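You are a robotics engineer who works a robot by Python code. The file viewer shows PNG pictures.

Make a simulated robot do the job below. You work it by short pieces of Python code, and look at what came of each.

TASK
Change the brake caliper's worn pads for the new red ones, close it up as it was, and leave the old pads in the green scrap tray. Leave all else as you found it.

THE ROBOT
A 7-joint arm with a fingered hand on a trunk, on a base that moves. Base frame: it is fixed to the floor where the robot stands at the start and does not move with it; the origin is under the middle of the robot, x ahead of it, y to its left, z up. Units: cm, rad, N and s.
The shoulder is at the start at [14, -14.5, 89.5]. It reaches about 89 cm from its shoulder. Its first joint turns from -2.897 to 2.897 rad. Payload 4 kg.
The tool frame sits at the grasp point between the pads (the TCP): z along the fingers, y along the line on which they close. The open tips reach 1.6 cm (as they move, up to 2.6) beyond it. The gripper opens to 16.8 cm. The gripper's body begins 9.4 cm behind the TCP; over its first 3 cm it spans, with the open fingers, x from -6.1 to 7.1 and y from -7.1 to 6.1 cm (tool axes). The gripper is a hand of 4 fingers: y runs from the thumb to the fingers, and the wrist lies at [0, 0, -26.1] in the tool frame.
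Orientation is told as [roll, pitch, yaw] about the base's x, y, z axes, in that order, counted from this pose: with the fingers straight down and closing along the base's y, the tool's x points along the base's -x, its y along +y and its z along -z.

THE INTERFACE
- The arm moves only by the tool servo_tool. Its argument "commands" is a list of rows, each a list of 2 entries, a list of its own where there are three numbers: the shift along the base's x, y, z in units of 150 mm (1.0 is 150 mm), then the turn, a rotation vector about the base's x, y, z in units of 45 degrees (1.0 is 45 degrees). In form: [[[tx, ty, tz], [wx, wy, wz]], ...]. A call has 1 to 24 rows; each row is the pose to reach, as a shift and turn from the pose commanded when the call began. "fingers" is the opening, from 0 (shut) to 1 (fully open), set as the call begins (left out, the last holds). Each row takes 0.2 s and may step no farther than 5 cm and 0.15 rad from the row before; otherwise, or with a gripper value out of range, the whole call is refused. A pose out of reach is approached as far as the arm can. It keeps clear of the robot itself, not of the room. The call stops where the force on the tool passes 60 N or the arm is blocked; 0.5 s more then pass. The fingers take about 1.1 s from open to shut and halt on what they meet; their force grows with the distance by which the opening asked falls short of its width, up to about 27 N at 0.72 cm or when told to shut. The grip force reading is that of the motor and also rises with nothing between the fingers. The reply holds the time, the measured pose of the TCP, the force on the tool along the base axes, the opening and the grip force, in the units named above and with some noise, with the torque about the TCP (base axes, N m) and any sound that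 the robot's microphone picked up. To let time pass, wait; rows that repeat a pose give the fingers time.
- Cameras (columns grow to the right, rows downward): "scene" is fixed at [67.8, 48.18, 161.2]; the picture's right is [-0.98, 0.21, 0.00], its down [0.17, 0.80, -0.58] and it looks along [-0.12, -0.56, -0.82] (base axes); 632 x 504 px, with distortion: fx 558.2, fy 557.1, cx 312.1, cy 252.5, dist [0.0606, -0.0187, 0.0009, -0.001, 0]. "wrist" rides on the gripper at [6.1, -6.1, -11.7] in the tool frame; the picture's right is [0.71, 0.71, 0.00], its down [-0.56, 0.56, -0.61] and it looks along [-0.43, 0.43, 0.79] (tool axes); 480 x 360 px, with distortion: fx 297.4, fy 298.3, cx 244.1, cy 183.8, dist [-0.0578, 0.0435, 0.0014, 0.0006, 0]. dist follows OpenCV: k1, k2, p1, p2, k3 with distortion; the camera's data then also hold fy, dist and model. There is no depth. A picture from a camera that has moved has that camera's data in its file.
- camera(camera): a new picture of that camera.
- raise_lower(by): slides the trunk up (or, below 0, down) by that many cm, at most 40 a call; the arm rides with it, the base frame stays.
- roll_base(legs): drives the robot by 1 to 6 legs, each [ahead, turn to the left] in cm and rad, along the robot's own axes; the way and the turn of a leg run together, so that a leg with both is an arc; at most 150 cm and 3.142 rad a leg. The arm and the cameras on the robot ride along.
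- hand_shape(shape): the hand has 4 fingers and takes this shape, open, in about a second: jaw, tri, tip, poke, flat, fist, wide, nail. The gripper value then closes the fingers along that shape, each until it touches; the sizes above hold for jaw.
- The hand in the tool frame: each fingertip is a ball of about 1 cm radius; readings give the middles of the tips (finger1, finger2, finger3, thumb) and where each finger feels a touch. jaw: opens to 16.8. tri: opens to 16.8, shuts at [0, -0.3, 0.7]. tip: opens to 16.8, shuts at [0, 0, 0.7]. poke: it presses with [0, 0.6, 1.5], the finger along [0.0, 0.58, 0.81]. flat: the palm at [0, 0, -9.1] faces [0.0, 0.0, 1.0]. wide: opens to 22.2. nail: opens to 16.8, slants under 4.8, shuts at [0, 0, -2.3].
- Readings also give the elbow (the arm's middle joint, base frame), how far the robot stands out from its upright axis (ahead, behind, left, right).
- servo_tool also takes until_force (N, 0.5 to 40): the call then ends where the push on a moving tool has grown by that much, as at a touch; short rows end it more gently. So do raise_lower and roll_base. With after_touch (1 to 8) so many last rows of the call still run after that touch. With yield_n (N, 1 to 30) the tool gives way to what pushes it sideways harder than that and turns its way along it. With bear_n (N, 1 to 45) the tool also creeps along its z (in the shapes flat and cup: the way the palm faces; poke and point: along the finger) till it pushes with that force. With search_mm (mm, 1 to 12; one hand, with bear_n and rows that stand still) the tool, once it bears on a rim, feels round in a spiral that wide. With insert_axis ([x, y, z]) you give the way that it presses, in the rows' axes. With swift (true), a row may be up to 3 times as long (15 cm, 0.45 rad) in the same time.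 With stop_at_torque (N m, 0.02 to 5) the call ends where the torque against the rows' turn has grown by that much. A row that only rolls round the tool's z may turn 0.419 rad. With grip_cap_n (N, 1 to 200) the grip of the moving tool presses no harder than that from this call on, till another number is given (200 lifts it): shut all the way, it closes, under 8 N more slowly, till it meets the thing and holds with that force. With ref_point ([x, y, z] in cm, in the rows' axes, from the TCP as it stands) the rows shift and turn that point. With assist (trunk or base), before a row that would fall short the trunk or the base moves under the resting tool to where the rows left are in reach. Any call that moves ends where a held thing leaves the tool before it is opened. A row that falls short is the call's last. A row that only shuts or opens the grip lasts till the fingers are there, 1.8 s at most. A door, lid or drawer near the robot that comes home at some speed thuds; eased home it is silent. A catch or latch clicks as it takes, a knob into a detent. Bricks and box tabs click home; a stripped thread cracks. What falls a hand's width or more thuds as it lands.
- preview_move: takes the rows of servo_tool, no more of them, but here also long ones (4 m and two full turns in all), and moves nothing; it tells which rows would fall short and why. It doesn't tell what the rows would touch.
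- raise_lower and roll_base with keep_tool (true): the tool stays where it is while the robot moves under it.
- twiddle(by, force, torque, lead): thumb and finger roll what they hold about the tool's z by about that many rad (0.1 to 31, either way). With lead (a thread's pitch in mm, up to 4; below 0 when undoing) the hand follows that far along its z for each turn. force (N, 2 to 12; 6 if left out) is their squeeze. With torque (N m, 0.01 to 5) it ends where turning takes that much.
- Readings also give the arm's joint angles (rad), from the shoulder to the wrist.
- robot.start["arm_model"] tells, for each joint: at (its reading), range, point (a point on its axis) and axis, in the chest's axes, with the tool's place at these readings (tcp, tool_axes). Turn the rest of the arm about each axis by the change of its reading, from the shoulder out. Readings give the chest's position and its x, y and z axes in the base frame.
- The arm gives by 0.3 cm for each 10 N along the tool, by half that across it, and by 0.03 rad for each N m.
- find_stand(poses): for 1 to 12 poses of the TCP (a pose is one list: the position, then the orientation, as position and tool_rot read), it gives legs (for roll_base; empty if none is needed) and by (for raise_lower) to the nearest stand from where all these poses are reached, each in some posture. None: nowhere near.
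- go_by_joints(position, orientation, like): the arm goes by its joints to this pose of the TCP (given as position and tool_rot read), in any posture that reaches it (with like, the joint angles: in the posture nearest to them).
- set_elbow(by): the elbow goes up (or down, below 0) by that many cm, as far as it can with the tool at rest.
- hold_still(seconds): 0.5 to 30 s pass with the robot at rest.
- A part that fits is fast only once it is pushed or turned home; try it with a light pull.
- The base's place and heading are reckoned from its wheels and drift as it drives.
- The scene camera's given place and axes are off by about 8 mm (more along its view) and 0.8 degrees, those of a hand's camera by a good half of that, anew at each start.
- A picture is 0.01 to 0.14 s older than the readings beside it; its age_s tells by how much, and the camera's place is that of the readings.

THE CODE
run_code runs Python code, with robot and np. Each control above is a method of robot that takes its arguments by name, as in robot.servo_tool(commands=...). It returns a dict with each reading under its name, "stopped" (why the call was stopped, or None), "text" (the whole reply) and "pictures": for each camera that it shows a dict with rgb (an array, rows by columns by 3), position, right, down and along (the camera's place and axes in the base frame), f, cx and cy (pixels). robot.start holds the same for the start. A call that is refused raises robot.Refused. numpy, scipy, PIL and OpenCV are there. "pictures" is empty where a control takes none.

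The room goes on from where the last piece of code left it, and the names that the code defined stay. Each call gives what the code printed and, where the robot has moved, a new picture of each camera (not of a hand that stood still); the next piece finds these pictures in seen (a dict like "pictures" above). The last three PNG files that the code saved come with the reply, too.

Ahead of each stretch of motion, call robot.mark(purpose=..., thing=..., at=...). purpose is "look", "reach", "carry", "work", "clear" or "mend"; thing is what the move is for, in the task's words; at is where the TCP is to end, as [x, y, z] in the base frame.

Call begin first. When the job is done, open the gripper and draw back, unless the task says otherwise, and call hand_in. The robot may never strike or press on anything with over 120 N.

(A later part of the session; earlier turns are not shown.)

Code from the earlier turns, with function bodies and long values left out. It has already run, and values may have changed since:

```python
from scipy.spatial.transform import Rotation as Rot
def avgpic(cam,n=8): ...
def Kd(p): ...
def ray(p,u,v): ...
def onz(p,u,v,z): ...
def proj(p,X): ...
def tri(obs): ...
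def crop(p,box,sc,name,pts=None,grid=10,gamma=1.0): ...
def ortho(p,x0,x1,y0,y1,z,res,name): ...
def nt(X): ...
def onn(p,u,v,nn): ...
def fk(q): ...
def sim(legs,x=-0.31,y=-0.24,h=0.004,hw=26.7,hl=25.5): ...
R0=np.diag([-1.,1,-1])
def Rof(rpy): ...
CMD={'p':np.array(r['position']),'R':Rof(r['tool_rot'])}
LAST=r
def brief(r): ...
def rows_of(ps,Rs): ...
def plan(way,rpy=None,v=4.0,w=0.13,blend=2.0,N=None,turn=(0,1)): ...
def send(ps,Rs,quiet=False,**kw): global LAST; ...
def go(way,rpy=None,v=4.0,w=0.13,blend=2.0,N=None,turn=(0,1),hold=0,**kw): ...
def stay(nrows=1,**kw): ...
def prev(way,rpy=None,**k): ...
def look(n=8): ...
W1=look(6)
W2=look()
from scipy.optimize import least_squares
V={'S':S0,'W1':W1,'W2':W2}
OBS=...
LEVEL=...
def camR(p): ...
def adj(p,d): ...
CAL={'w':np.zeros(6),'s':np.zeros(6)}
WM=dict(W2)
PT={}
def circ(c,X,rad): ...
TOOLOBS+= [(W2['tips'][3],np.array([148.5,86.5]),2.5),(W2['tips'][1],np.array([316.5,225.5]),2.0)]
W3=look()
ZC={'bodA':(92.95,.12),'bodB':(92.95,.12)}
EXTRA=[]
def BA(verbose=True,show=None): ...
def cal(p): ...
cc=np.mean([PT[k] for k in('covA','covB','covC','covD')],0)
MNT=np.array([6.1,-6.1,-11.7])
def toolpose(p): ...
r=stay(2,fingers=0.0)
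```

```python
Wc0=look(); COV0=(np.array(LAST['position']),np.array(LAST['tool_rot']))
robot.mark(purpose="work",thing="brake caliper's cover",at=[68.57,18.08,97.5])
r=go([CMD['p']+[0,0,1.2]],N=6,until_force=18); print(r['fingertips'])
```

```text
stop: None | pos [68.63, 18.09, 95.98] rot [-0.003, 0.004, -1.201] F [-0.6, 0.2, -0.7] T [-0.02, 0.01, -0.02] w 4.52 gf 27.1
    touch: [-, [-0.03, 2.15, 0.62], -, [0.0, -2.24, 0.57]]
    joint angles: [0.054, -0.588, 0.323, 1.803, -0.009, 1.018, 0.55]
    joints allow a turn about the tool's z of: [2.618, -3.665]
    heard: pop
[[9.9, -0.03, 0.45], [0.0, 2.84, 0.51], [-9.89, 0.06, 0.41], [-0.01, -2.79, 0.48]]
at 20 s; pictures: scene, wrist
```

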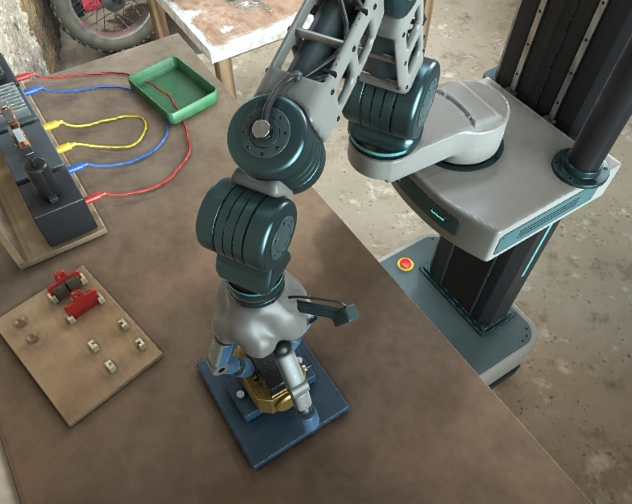

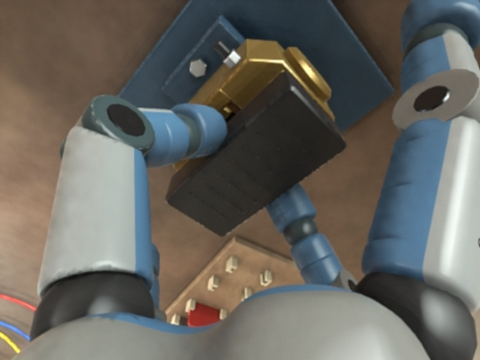

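```python
robot.mark(purpose="carry",thing="brake caliper's cover",at=[64,-5,86.7])
p=CMD['p'].copy()
r=go([p+[0,0,5.5],[64.8,-1,100],[64,-5,89.5]],blend=[2.5,6],v=3.5)
W4=look(); S4=avgpic('scene',12)
crop(S4,(220,315,325,425),10,'a.png',gamma=.7)
```

```text
stop: None | pos [63.8, -5.02, 89.51] rot [-0.003, 0.004, -1.201] F [-1.0, 0.3, -0.1] T [0.04, -0.01, -0.03] w 4.5 gf 26.8
    touch: [-, [-0.02, 2.21, 0.49], -, [-0.03, -2.17, 0.56]]
    joint angles: [0.585, -0.923, 0.021, 2.492, -0.005, 0.632, 0.349]
    joints allow a turn about the tool's z of: [2.618, -3.316]
at 23 s; pictures: scene, wrist, a.png
```

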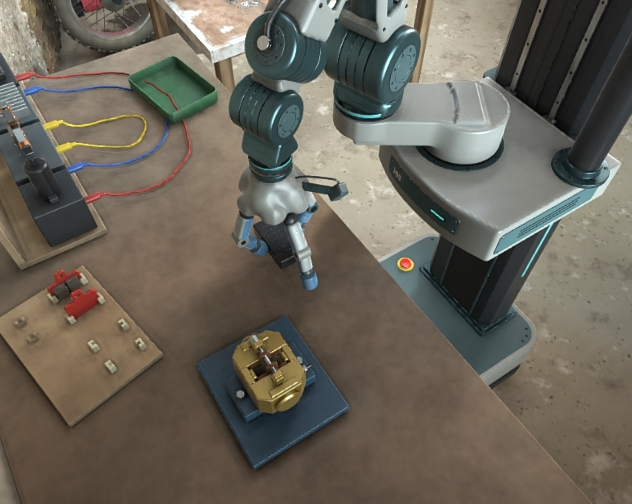

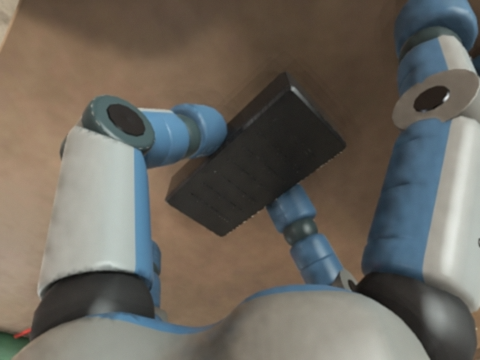

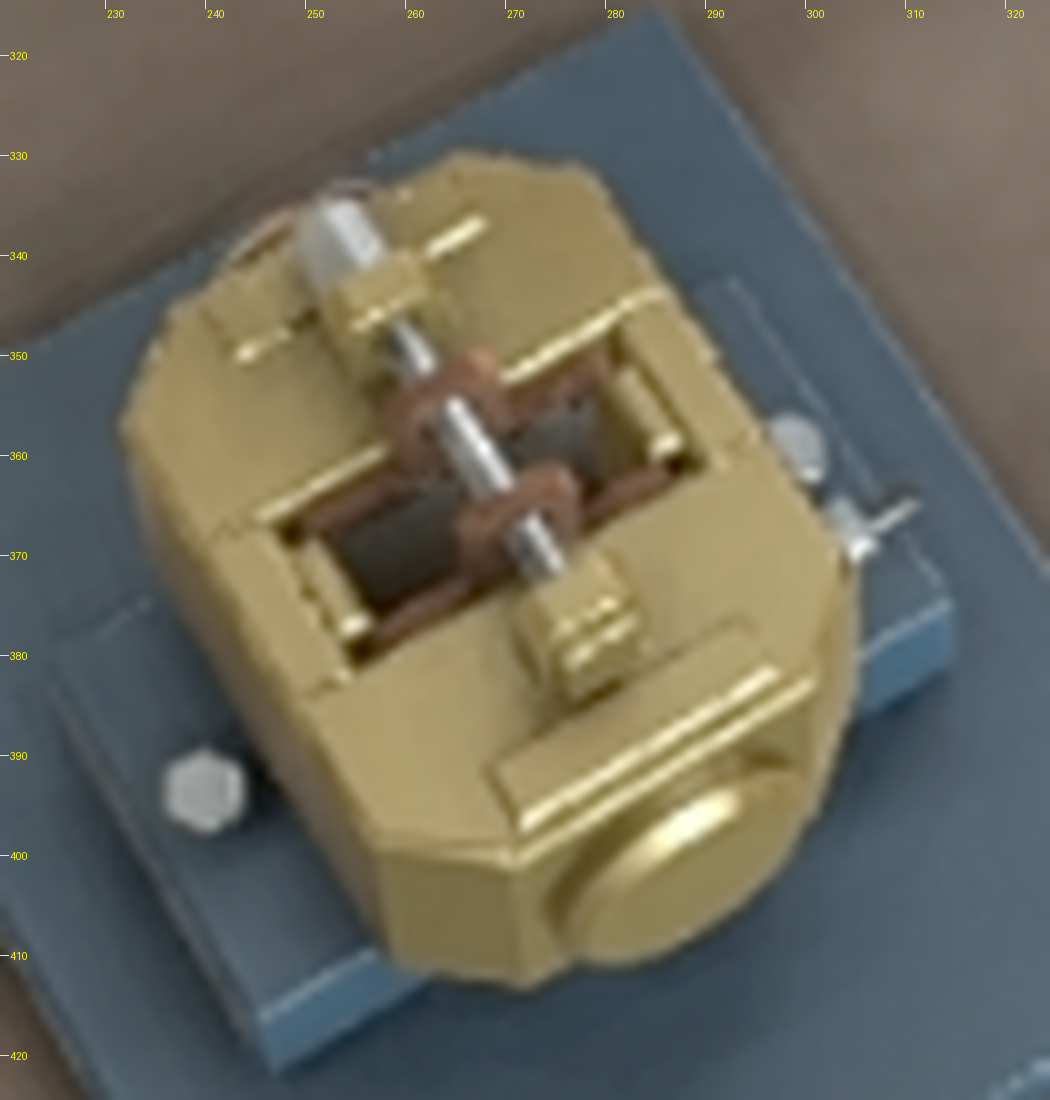

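```python
prev([CMD['p']+[0,0,-3.6]],N=6)
r=go([CMD['p']+[0,0,-3.6]],N=10,until_force=2.5); print(r['fingertips'])
```

```text
6 every row is in reach
fingertips at the last pose, as now bent (base frame): [[60.5, 4.1, 85.5], [66.6, -3.9, 85.4], [67.5, -14.1, 85.5], [61.4, -6.0, 85.4]]
stop: stopped in row 9: the force on the tool changed by as much as was asked; the commanded pose now lies on the row's line, as far along as the tool got | pos [63.93, -5.08, 86.58] rot [-0.001, 0.004, -1.201] F [0.0, 0.0, 0.7] T [0.02, -0.05, -0.01] w 4.58 gf 26.7
    touch: [-, [-0.03, 2.22, 0.53], -, [-0.01, -2.34, 0.52]]
    joint angles: [0.761, -1.152, 0.192, 2.407, -0.005, 0.543, 0.401]
    joints allow a turn about the tool's z of: [2.618, -3.316]
    stopped in row 9: the force on the tool changed by as much as was asked; the commanded pose now lies on the row's line, as far along as the tool got
[[9.71, 0.0, 0.54], [-0.06, 2.66, 0.55], [-9.83, -0.08, 0.47], [0.0, -2.9, 0.46]]
at 26 s; pictures: scene, wrist
```

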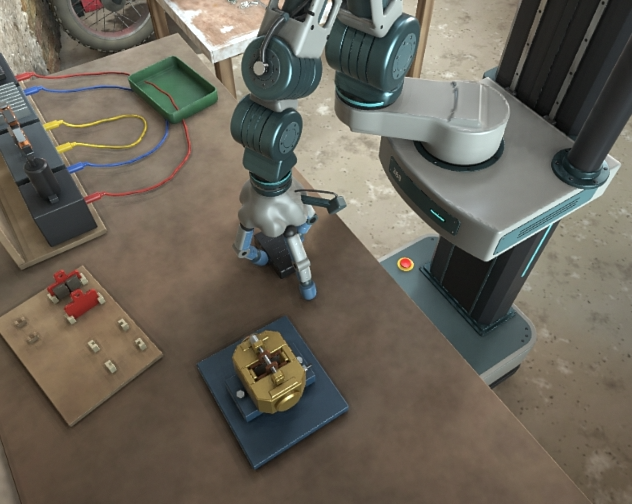

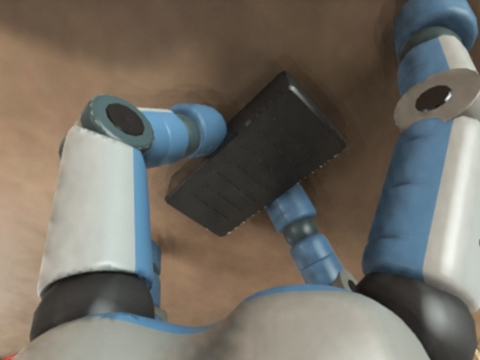

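```python
COV1=(np.array(LAST['position']),np.array(LAST['tool_rot'])); Wc1=look(4)
h=onz(cal(S4),253.5,338.5,93.9); print(h)
robot.mark(purpose="clear",thing="brake caliper's cover",at=[63.9,-5.1,92])
r=stay(2,fingers=0.37)
robot.mark(purpose="reach",thing="pad pin of the brake caliper",at=[h[0],h[1],94.6])
p=CMD['p'].copy()
r=go([p+[0,0,13],[h[0],h[1],99.5]],[0,0,-1.199],blend=7,hold=1)
W5=look()
crop(W5,(170,0,410,200),5,'a.png',gamma=.7)
```

```text
[69.928 14.744 93.9  ]
stop: None | pos [63.83, -4.97, 86.63] rot [-0.003, 0.004, -1.201] F [0.8, -0.2, 4.6] T [-0.1, 0.15, 0.04] w 5.69 gf 0.1
    mean force: [0.03, -0.02, 1.53]
    touch: [-, -, -, [-0.23, -3.66, 1.54]]
    joint angles: [0.757, -1.152, 0.192, 2.407, -0.005, 0.545, 0.405]
    joints allow a turn about the tool's z of: [2.618, -3.316]
stop: None | pos [70.05, 14.86, 99.64] rot [-0.004, 0.004, -1.2] F [0.2, 0.3, -0.2] T [-0.03, 0.01, -0.03] w 6.24 gf 0.1
    joint angles: [0.377, -0.929, 0.347, 1.632, -0.014, 1.166, 0.572]
    joints allow a turn about the tool's z of: [2.443, -3.491]
at 30 s; pictures: scene, wrist, a.png
```

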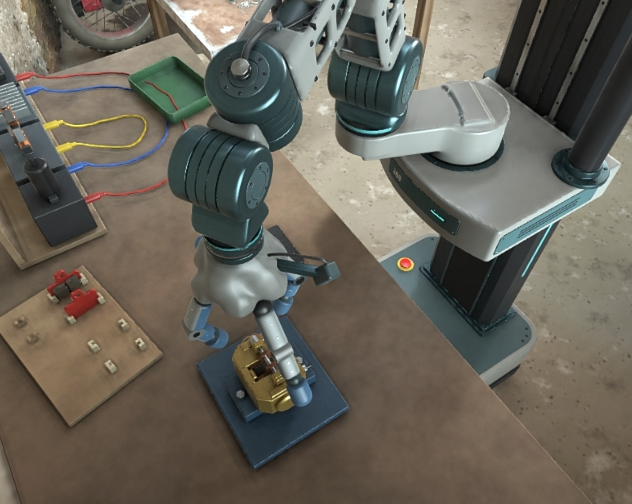

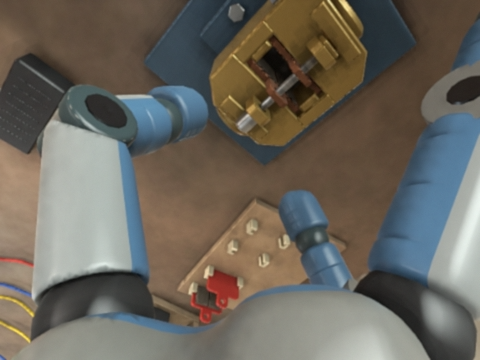

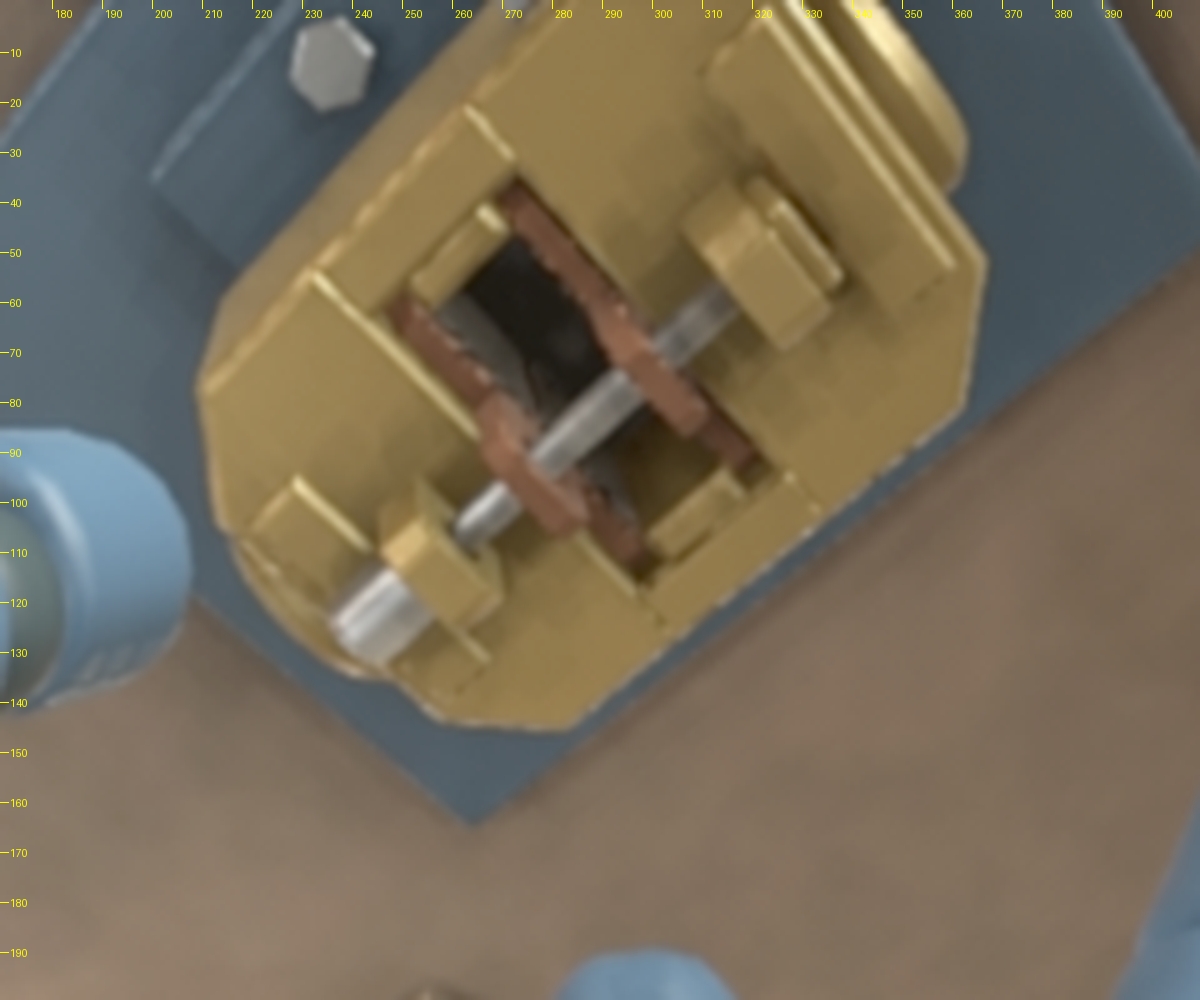

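```python
crop(W5,(220,25,345,145),9,'a.png',gamma=.7)
crop(W5,(130,0,430,170),4,'b.png',gamma=.7)
crop(W5,(170,190,360,330),6,'c.png',gamma=.8)
```

```text
at 30 s; pictures: a.png, b.png, c.png
```

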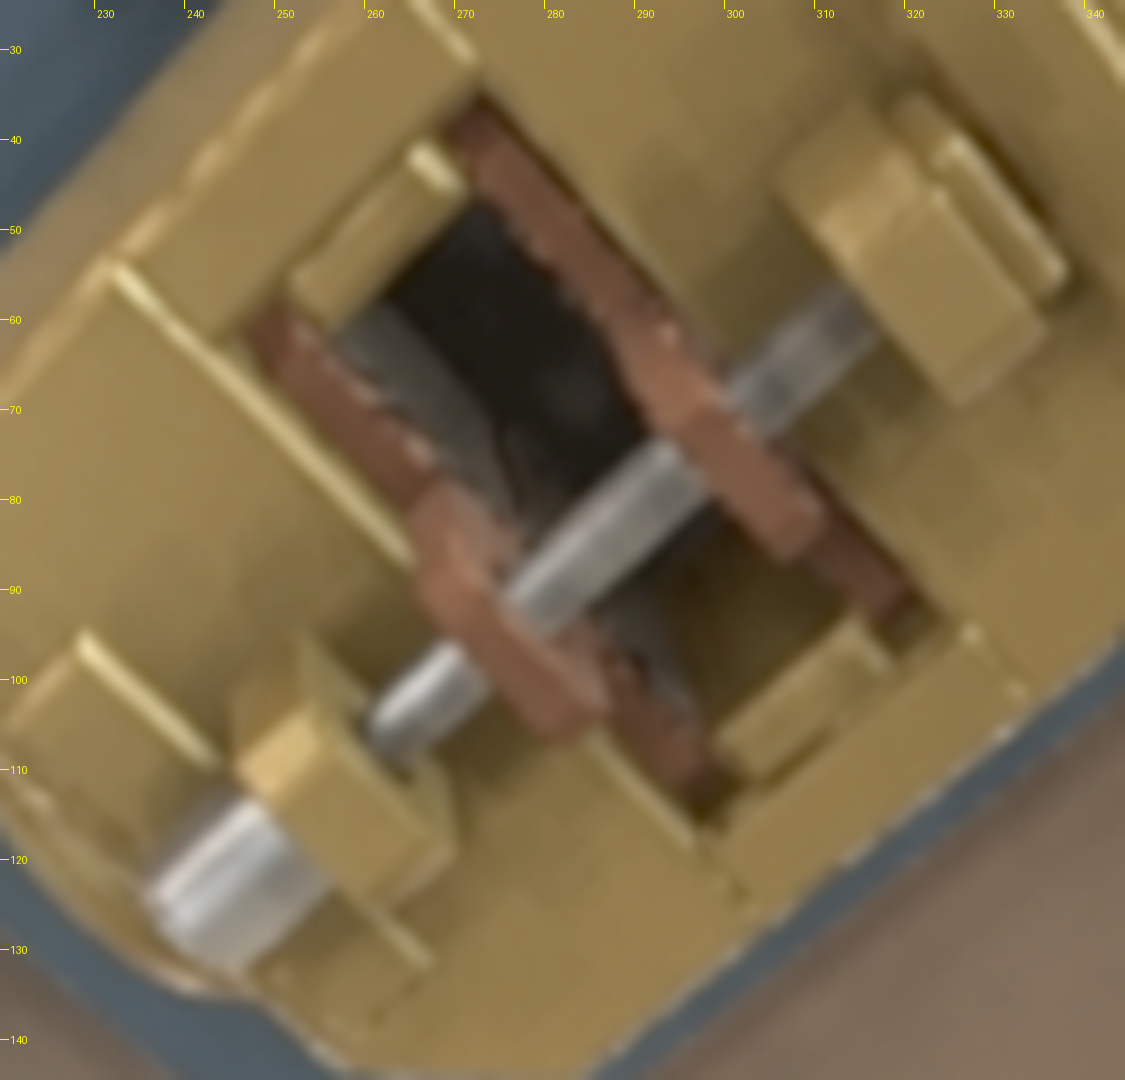

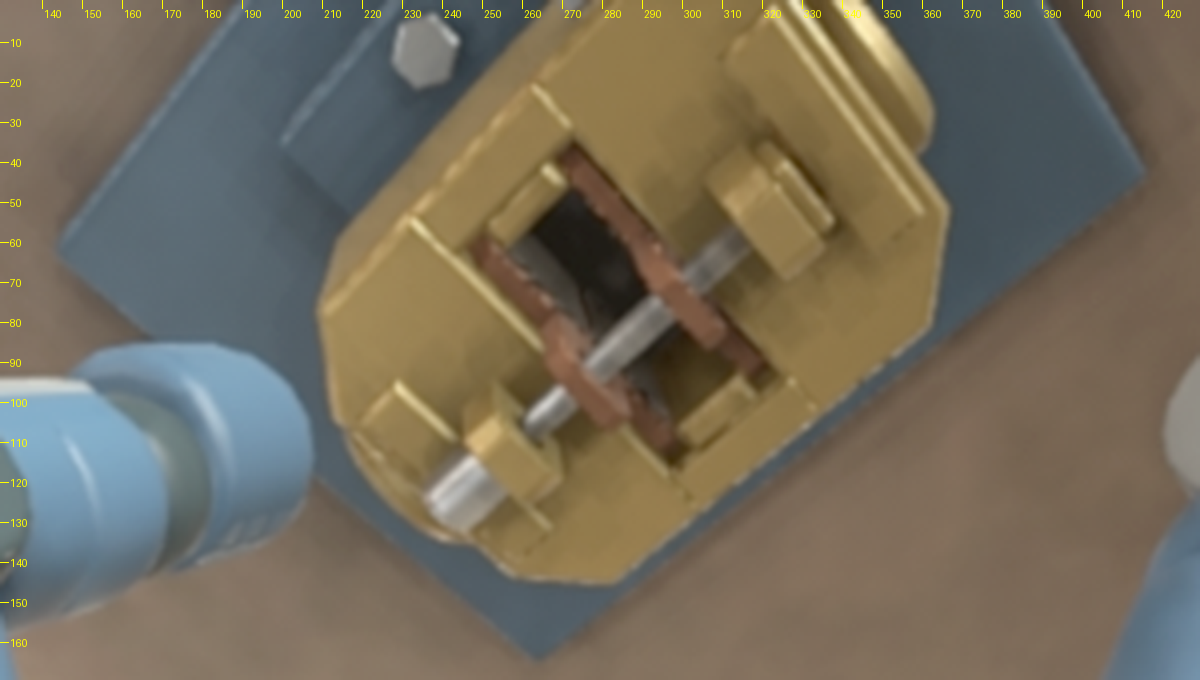

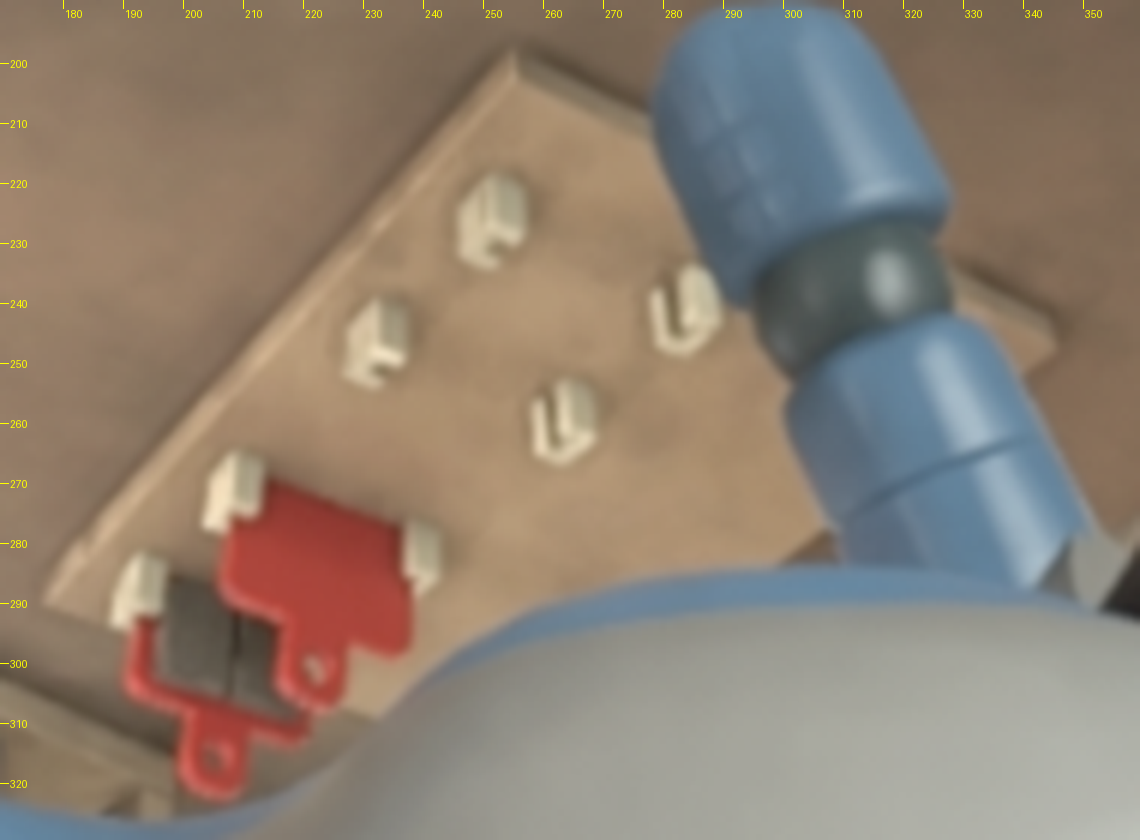

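```python
V['W5']=W5
for k,uv in {'plA':(143,62.5),'plC':(416,43),'plD':(264,165),'blkA':(200,35.5),'bolt':(235.7,12.5),'bodA':(209,77.5),'brd1':(255.3,202),'brd2':(176.5,290),'hole1':(222.7,301.3),'hole2':(205.5,315.7)}.items(): OBS[k]['W5']=uv
OBS['bodC']={'W5':(362,81.5),'S':(256.7,398.7),'W2':(318,102.5)}
OBS['bodD']={'W5':(283,145.5),'S':(231.3,357.5),'W2':(255.5,157.3)}
OBS['brd3']={'W5':(346,247),'S':(70,425)}
OBS['brd1b']={'W5':(255.3,197),'W2':(241.6,199.8),'W3':(234.5,242.5),'S':(162.3,356)}
LEVEL[3]+=['bodC','bodD']; LEVEL[4]+=['brd3']
ZC={'bodA':(93.15,.12),'bodB':(93.15,.12),'brd1b':(85.05,.2)}
BA()
def calframe():
    global CO,CU,CA,CYAW
    B=[PT[k] for k in('bodA','bodB','bodC','bodD')]; CO=np.mean(B,0)
    d=(PT['plB']-PT['plA'])+(PT['plC']-PT['plD']); e=(PT['plD']-PT['plA'])+(PT['plC']-PT['plB'])
    CYAW=(np.arctan2(d[1],d[0])-np.pi/2+np.arctan2(e[1],e[0]))/2
    CU=np.array([np.cos(CYAW),np.sin(CYAW),0]);CA=np.array([-np.sin(CYAW),np.cos(CYAW),0]); print(CO,np.degrees(CYAW))
calframe()
Z=np.array([0,0,1.])
def toC(X): d=np.array(X)-CO; return np.array([d@CU,d@CA,d[2]])
def frC(u,a,z): return CO+u*CU+a*CA+z*Z
def onpl(p,u,v,X0,N):
    o,r=ray(p,u,v); return o+r*((X0-o)@N)/(r@N)
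print([(k,toC(PT[k])) for k in('bodA','bodB','bodC','bodD','covA','covB','covC','covD')])
c=cal(W5)
for nm,q in dict(headend=(240,128),headin=(252,118),shaft1=(263,106.5),shaft2=(270,100),shaft3=(278,92),shaft4=(296,76.5),shaft5=(303,70),shaft6=(315,59),ear1top=(276,99),ear2top=(301,77.5),boss1top=(258,115.5),boss2top=(324,58)).items():
    print(nm,toC(onpl(c,*q,CO,CU)))
for nm,q in dict(w1=(273,34.5),w2=(243,62),w3=(298,118),w4=(324,92),rib1=(228.5,96),rib2=(267,131.5),rib3=(260,138.5),rib4=(219.5,105.5),l1=(252,56),l2=(266,41),l3=(271,46),l4=(257,61.5),l5=(299,105),l6=(314,93),l7=(318.5,98),l8=(305,111)).items(): print(nm,toC(onz(c,*q,CO[2])))
```

```text
S rms 0.43 [('plC', array([-1.5, -0.4]))]
W1 rms 0.33 []
W2 rms 0.36 [('bodC', array([-0.4,  1.5]))]
W3 rms 0.36 []
W5 rms 0.28 []
w [-0.103  0.029 -0.419 -0.006 -0.004  0.001] sd [0.107 0.097 0.151 0.003 0.003 0.005]
s [-0.863  1.834  0.486  0.01  -0.011 -0.014]
covA [68.16 13.4  95.02] [0.09 0.09 0.1 ]
covB [65.09 21.45 95.01] [0.11 0.1  0.1 ]
covC [68.78 22.97 95.03] [0.11 0.1  0.1 ]
covD [72.02 14.8  95.01] [0.1  0.09 0.1 ]
plA [64.8   7.74 86.45] [0.09 0.1  0.11]
plB [58.79 23.33 86.44] [0.14 0.16 0.12]
plC [72.34 28.51 86.46] [0.14 0.13 0.11]
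plD [78.34 13.09 86.46] [0.11 0.09 0.11]
bolt [64.32 16.52 89.29] [0.1  0.1  0.14]
blkB [62.57 18.93 88.63] [0.11 0.11 0.13]
blkA [64.67 13.52 88.63] [0.09 0.1  0.13]
bodA [66.52 13.79 93.11] [0.09 0.09 0.08]
bodB [64.14 19.92 93.1 ] [0.1  0.1  0.08]
brd1 [83.15 10.07 85.81] [0.16 0.12 0.18]
brd2 [94.93 -8.01 85.81] [0.25 0.24 0.18]
hole1 [93.88  0.77 90.29] [0.23 0.19 0.18]
hole2 [96.4  -3.18 90.28] [0.25 0.22 0.18]
bodC [70.57 22.52 93.1 ] [0.11 0.1  0.09]
bodD [73.02 16.34 93.1 ] [0.1  0.09 0.09]
brd3 [95.3  18.09 85.82] [0.23 0.15 0.18]
brd1b [83.27 10.05 84.89] [0.15 0.12 0.16]
[68.562 18.144 93.102] 21.212190776464602
[('bodA', array([-3.481, -3.32 ,  0.006])), ('bodB', array([-3.481,  3.259,  0.002])), ('bodC', array([ 3.459,  3.352, -0.001])), ('bodD', array([ 3.503, -3.291, -0.006])), ('covA', array([-2.091, -4.275,  1.915])), ('covB', array([-2.044,  4.338,  1.91 ])), ('covC', array([1.951, 4.417, 1.927])), ('covD', array([ 2.012, -4.373,  1.913]))]
headend [ 0.    -4.132  0.924]
headin [-0.    -3.026  1.066]
shaft1 [ 0.    -2.047  0.862]
shaft2 [-0.    -1.447  0.848]
shaft3 [ 0.    -0.77   0.752]
shaft4 [0.    0.643 0.878]
shaft5 [0.    1.178 0.861]
shaft6 [-0.     2.063  0.851]
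ear1top [ 0.    -1.012  1.452]
ear2top [0.    0.888 1.589]
boss1top [ 0.    -2.513  1.477]
boss2top [-0.     2.473  1.732]
w1 [-2.516  1.155  0.   ]
w2 [-2.658 -1.168  0.   ]
w3 [ 2.587 -1.152  0.   ]
w4 [2.353 1.195 0.   ]
rib1 [-1.819 -3.359  0.   ]
rib2 [ 1.851 -3.341  0.   ]
rib3 [ 1.908 -4.07   0.   ]
rib4 [-1.798 -4.257  0.   ]
l1 [-2.521 -0.537  0.   ]
l2 [-2.544  0.63   0.   ]
l3 [-2.133  0.651  0.   ]
l4 [-2.076 -0.547  0.   ]
l5 [ 1.906 -0.513  0.   ]
l6 [1.951 0.695 0.   ]
l7 [2.428 0.698 0.   ]
l8 [ 2.522 -0.496  0.   ]
at 30 s; pictures: none, as the robot has not moved
```

```python
Sb=avgpic('scene',16)
crop(Sb,(0,300,55,355),18,'a.png',gamma=.7,grid=5)
crop(Sb,(0,150,130,300),7,'b.png',gamma=.7)
c=cal(Sb)
bx=PT['brd3']-PT['brd1']; by=PT['brd2']-PT['brd1']; print(np.degrees(np.arctan2(bx[1],bx[0])),np.degrees(np.arctan2(by[1],by[0])),np.linalg.norm(bx),np.linalg.norm(by))
for z in (86.5,87.2): print(z,[onz(c,*q,z) for q in [(15.7,322),(22.5,317.7),(28,337.7),(34.5,333)]])
print([onz(c,*q,85.8) for q in [(19,327.5),(26.5,323),(31,343.5),(38.7,338.5)]])
print('tray corners',onz(c,21.5,269.5,85),onz(c,107,233,85))
ortho(c,85,115,-25,22,86.5,0.04,'c.png')
```

```text
33.441995943521206 -56.93280897847353 14.560660183068457 21.575306654651772
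86.5 [array([103.574,   1.109,  86.5  ]), array([102.698,   0.56 ,  86.5  ]), array([101.6  ,   4.124,  86.5  ]), array([100.776,   3.526,  86.5  ])]
87.2 [array([103.243,   1.568,  87.2  ]), array([102.375,   1.025,  87.2  ]), array([101.287,   4.554,  87.2  ]), array([100.472,   3.962,  87.2  ])]
[array([103.341,   1.698,  85.8  ]), array([102.364,   1.14 ,  85.8  ]), array([101.405,   4.746,  85.8  ]), array([100.414,   4.137,  85.8  ])]
tray corners [104.438  -9.569  85.   ] [ 91.429 -14.511  85.   ]
at 30 s; pictures: a.png, b.png, c.png
```

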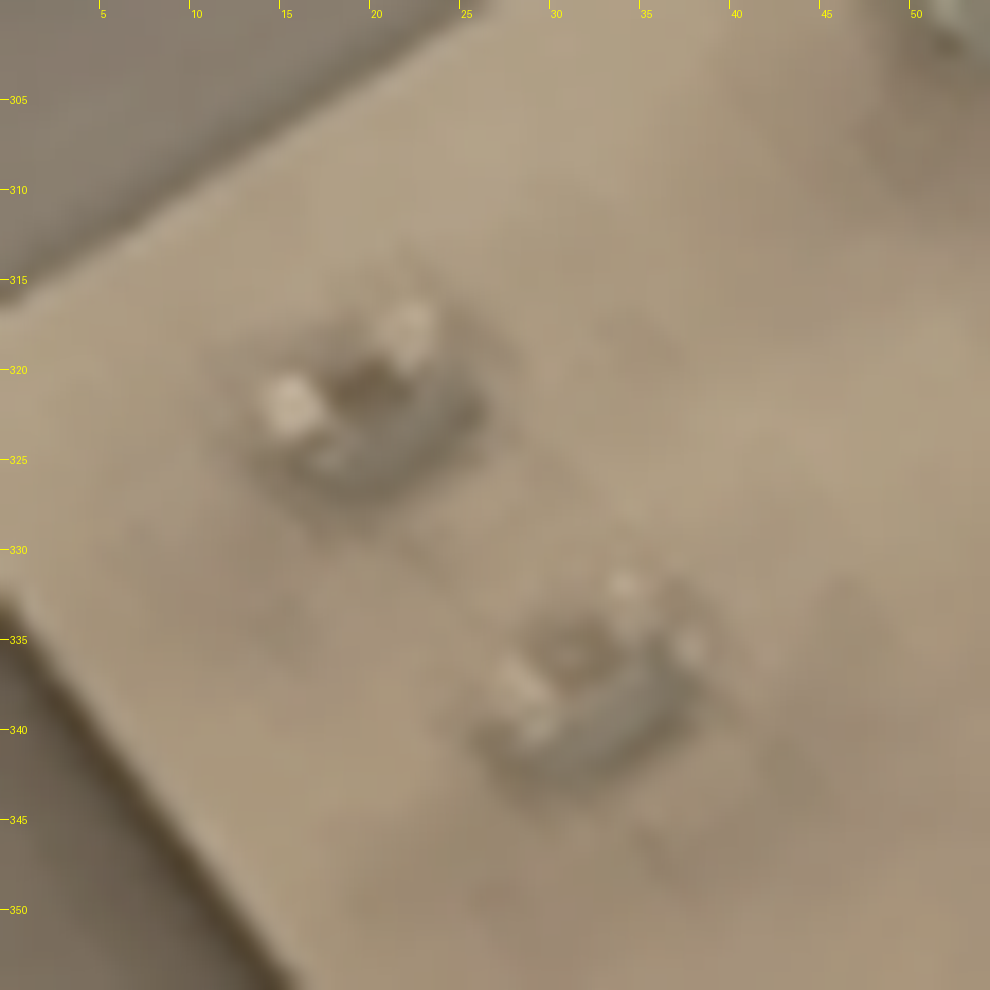

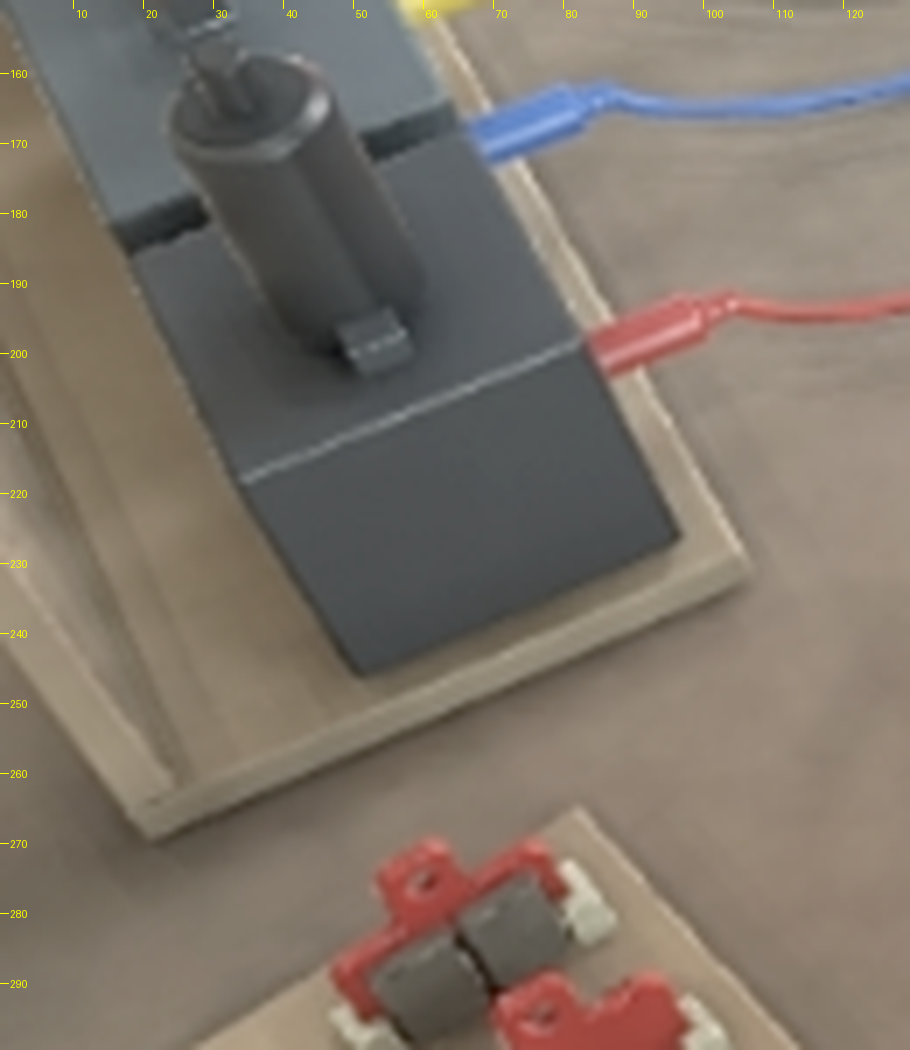

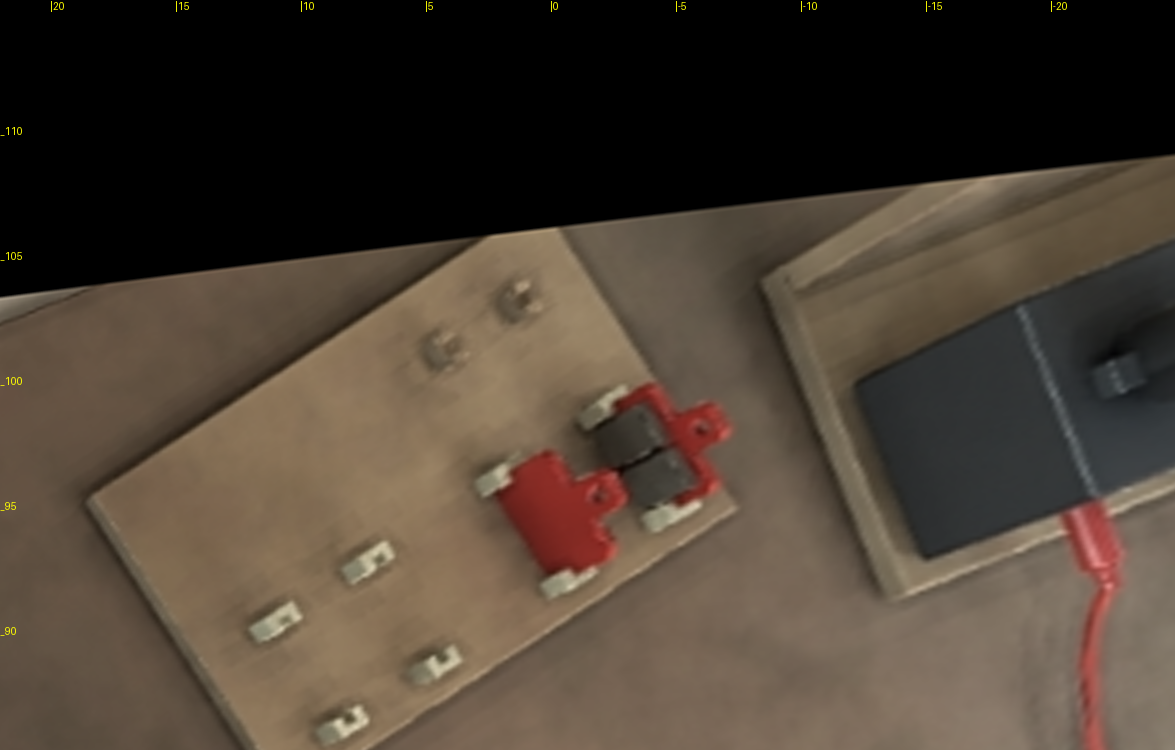

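```python
PSI=CYAW-np.pi/2
def sync(p=None):
    # best estimate of where the tool is, from the reading and the hand camera's place
    p=p or robot.camera(camera='wrist')['pictures']['wrist']
    a,b=toolpose(p); return (a+np.array(LAST['position']))/2,(b+np.array(LAST['tool_rot']))/2
est,rot=sync(W5); print(est,rot,CMD['p'],CMD['R'].as_euler('xyz'))
CMD['p']=(est+CMD['p'])/2; CMD['R']=Rof(rot)
tg=frC(0,-3.72,2.15); print(tg)
robot.mark(purpose="reach",thing="pad pin of the brake caliper",at=[float(x) for x in frC(0,-3.72,1.85)])
r=go([tg+[0,0,2],tg],[0,0,PSI],N=6,fingers=0.135,hold=1,blend=1); print(r['fingertips'])
W6=look(); est,rot=sync(W6); print(toC(est),rot,PSI)
crop(W6,(170,60,370,240),6,'a.png',gamma=.7,pts=proj(cal(W6),[frC(0,a,.85) for a in(-4,-3,-2,-1,0,1,2)]+[PT[k] for k in('bodA','bodC','bodD')]))
```

```text
[69.986 14.817 99.68 ] [-0.006  0.003 -1.201] [69.928 14.744 99.5  ] [ 0.     0.    -1.199]
[69.908 14.676 95.252]
stop: None | pos [69.91, 14.7, 95.23] rot [0.003, -0.002, -1.202] F [-0.2, -0.9, 0.5] T [-0.01, 0.02, -0.01] w 2.15 gf 0.1
    joint angles: [0.391, -0.955, 0.401, 1.717, 0.005, 1.021, 0.565]
    joints allow a turn about the tool's z of: [2.443, -3.491]
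[[12.41, 0.02, -1.25], [-0.05, 2.01, 0.72], [-12.37, -0.03, -1.34], [0.1, -1.96, 0.68]]
[-0.006 -3.67   2.115] [ 0.003 -0.002 -1.201] -1.2005737561844168
at 32 s; pictures: scene, wrist, a.png
```

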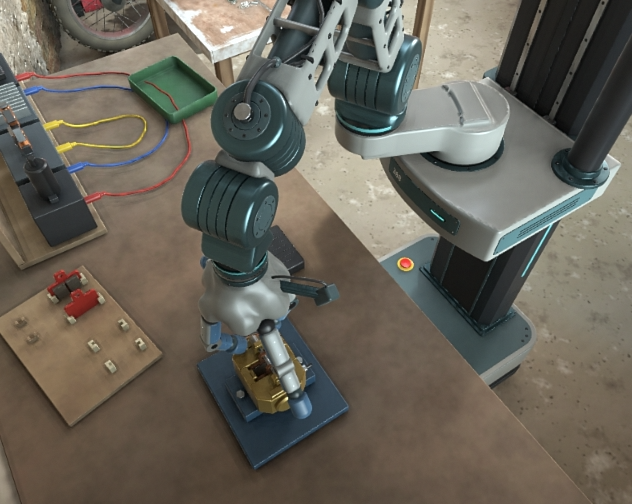

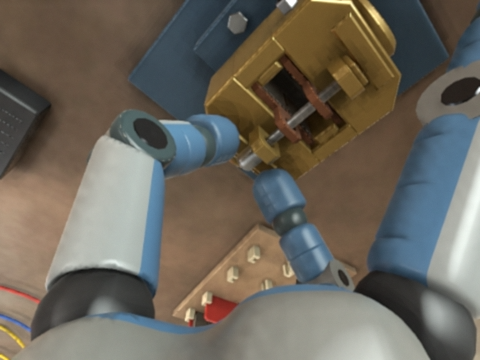

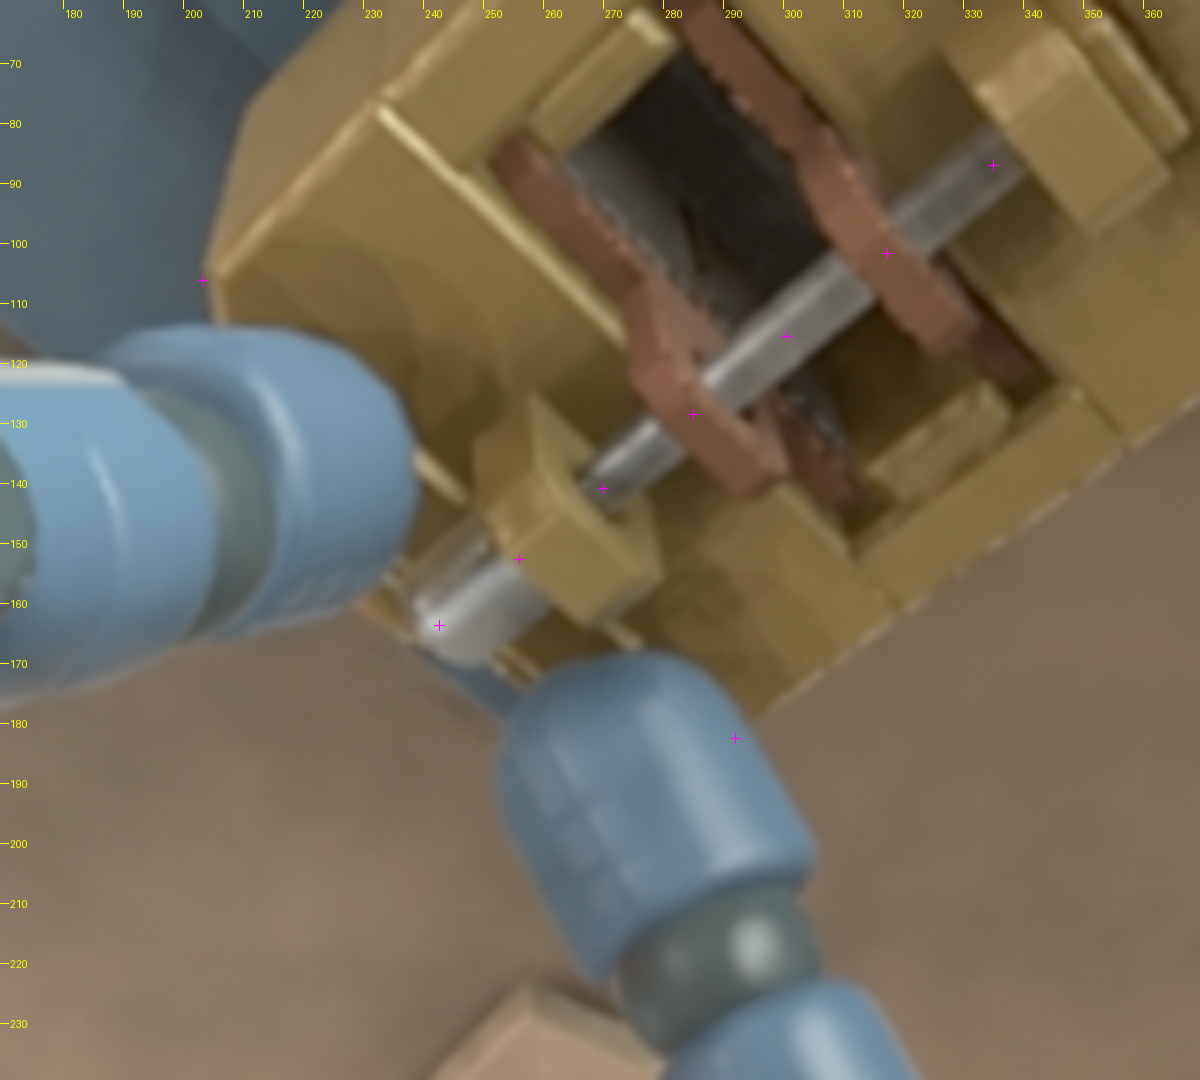

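```python
r=go([CMD['p']+[0,0,-0.65]],N=4,until_force=1.5); print(r['fingertips'])
est,rot=sync(); print(toC(est))
```

```text
stop: stopped in row 3: the force on the tool changed by as much as was asked; the commanded pose now lies on the row's line, as far along as the tool got | pos [70.05, 14.61, 94.94] rot [0.003, -0.002, -1.202] F [0.4, -0.5, 1.0] T [0.02, 0.0, 0.0] w 2.24 gf 0.1
    touch: [-, [0.11, 2.16, 1.83], -, [0.13, -2.05, 1.82]]
    joint angles: [0.391, -0.955, 0.403, 1.719, 0.005, 1.016, 0.567]
    joints allow a turn about the tool's z of: [2.443, -3.491]
    stopped in row 3: the force on the tool changed by as much as was asked; the commanded pose now lies on the row's line, as far along as the tool got
[[12.41, 0.02, -1.25], [-0.06, 2.16, 0.71], [-12.37, -0.03, -1.34], [0.0, -2.08, 0.72]]
[-0.01  -3.743  1.887]
at 33 s; pictures: scene, wrist
```

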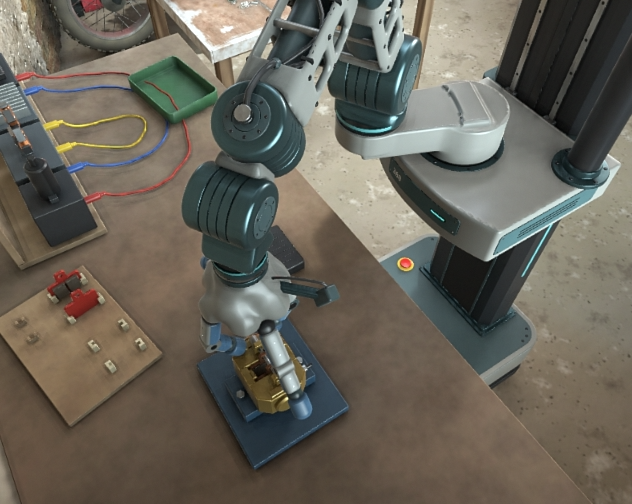

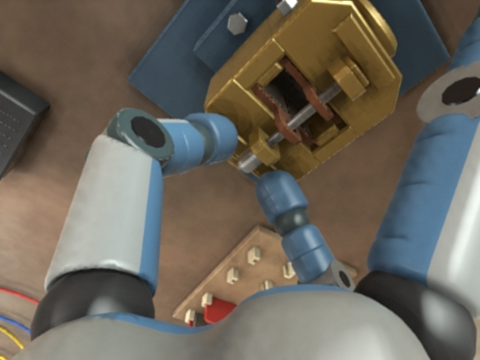

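```python
CMD['p']=est.copy()
r=go([CMD['p']+[0,0,0.1]+0.06*CA],N=1,hold=5,fingers=0.0); print(r['fingertips'])
W7=look(); est,rot=sync(W7); print(toC(est))
crop(W7,(190,80,330,220),8,'a.png',gamma=.7)
```

```text
stop: None | pos [70.01, 14.59, 95.15] rot [0.004, -0.002, -1.202] F [0.2, -2.9, -0.1] T [0.0, -0.08, 0.02] w 1.62 gf 26.6
    mean force: [-0.54, -1.77, 0.06]
    touch: [-, [0.0, 1.9, 1.87], -, [0.26, -1.98, 1.88]]
    joint angles: [0.389, -0.955, 0.403, 1.719, 0.009, 1.018, 0.565]
    joints allow a turn about the tool's z of: [2.443, -3.491]
[[10.46, -0.01, 0.1], [-0.02, 1.82, 0.7], [-10.33, -0.08, 0.14], [-0.05, -1.89, 0.65]]
[ 0.085 -3.765  2.024]
at 35 s; pictures: scene, wrist, a.png
```

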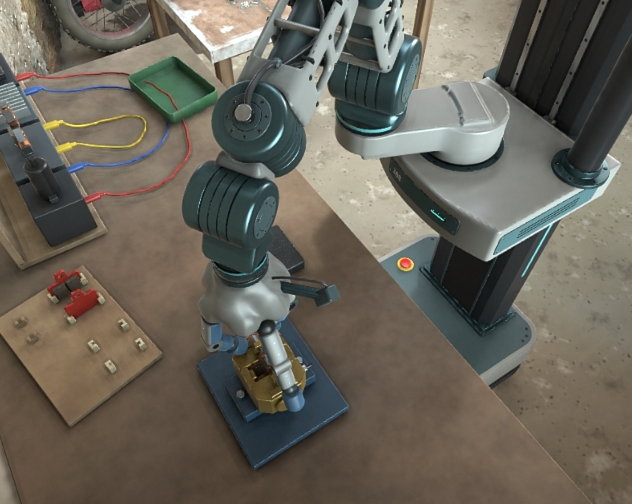

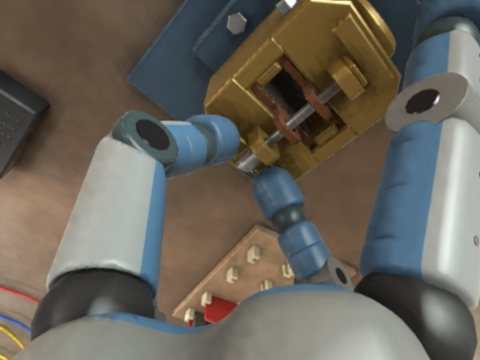

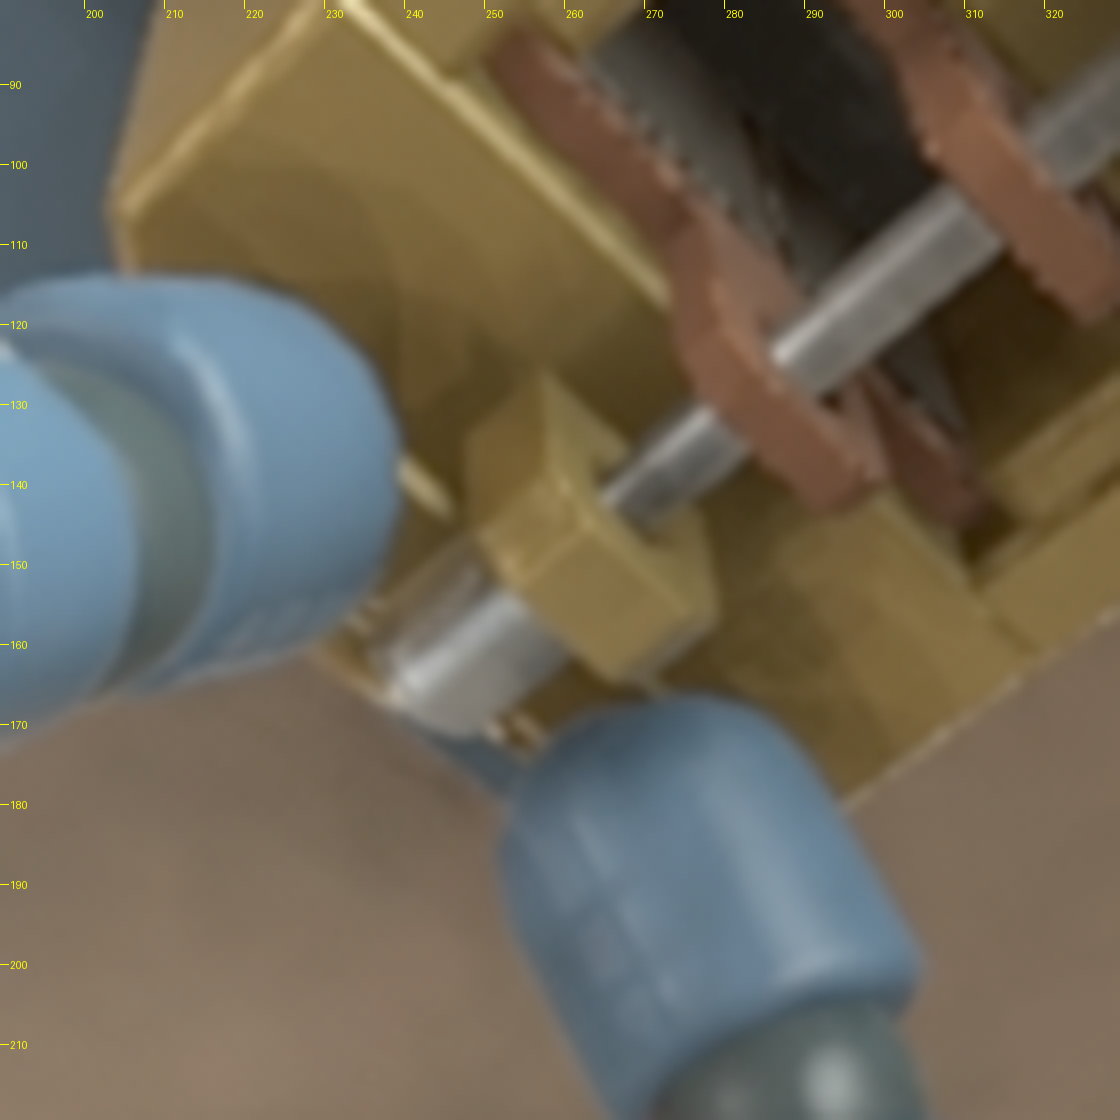

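```python
robot.mark(purpose="mend",thing="pad pin of the brake caliper",at=[float(x) for x in frC(0,-3.6,2.2)])
CMD['p']=(est+CMD['p'])/2; print(toC(CMD['p']))
r=go([frC(0,-3.6,2.2)],N=2,fingers=0.12,quiet=True)
r=stay(3,fingers=0.0,grip_cap_n=18); print(r['fingertips'])
W7=look(); est,rot=sync(W7); print(toC(est))
crop(W7,(190,80,330,220),8,'a.png',gamma=.7)
```

```text
[ 0.038 -3.724  2.005]
stop: None | pos [69.85, 14.84, 95.49] rot [0.004, 0.0, -1.202] F [0.0, -0.4, 4.1] T [-0.02, 0.02, -0.01] w 0.4 gf 4.9
    mean force: [0.24, -0.85, 0.94]
    touch: [-, [0.1, 0.39, 1.04], -, [0.06, -0.33, 0.94]]
    joint angles: [0.386, -0.953, 0.396, 1.716, 0.005, 1.026, 0.571]
    joints allow a turn about the tool's z of: [2.443, -3.491]
[[11.63, 0.02, -0.54], [0.03, 0.86, 0.52], [-11.66, 0.05, -0.68], [0.04, -0.73, 0.43]]
[-0.041 -3.498  2.346]
at 37 s; pictures: scene, wrist, a.png
```

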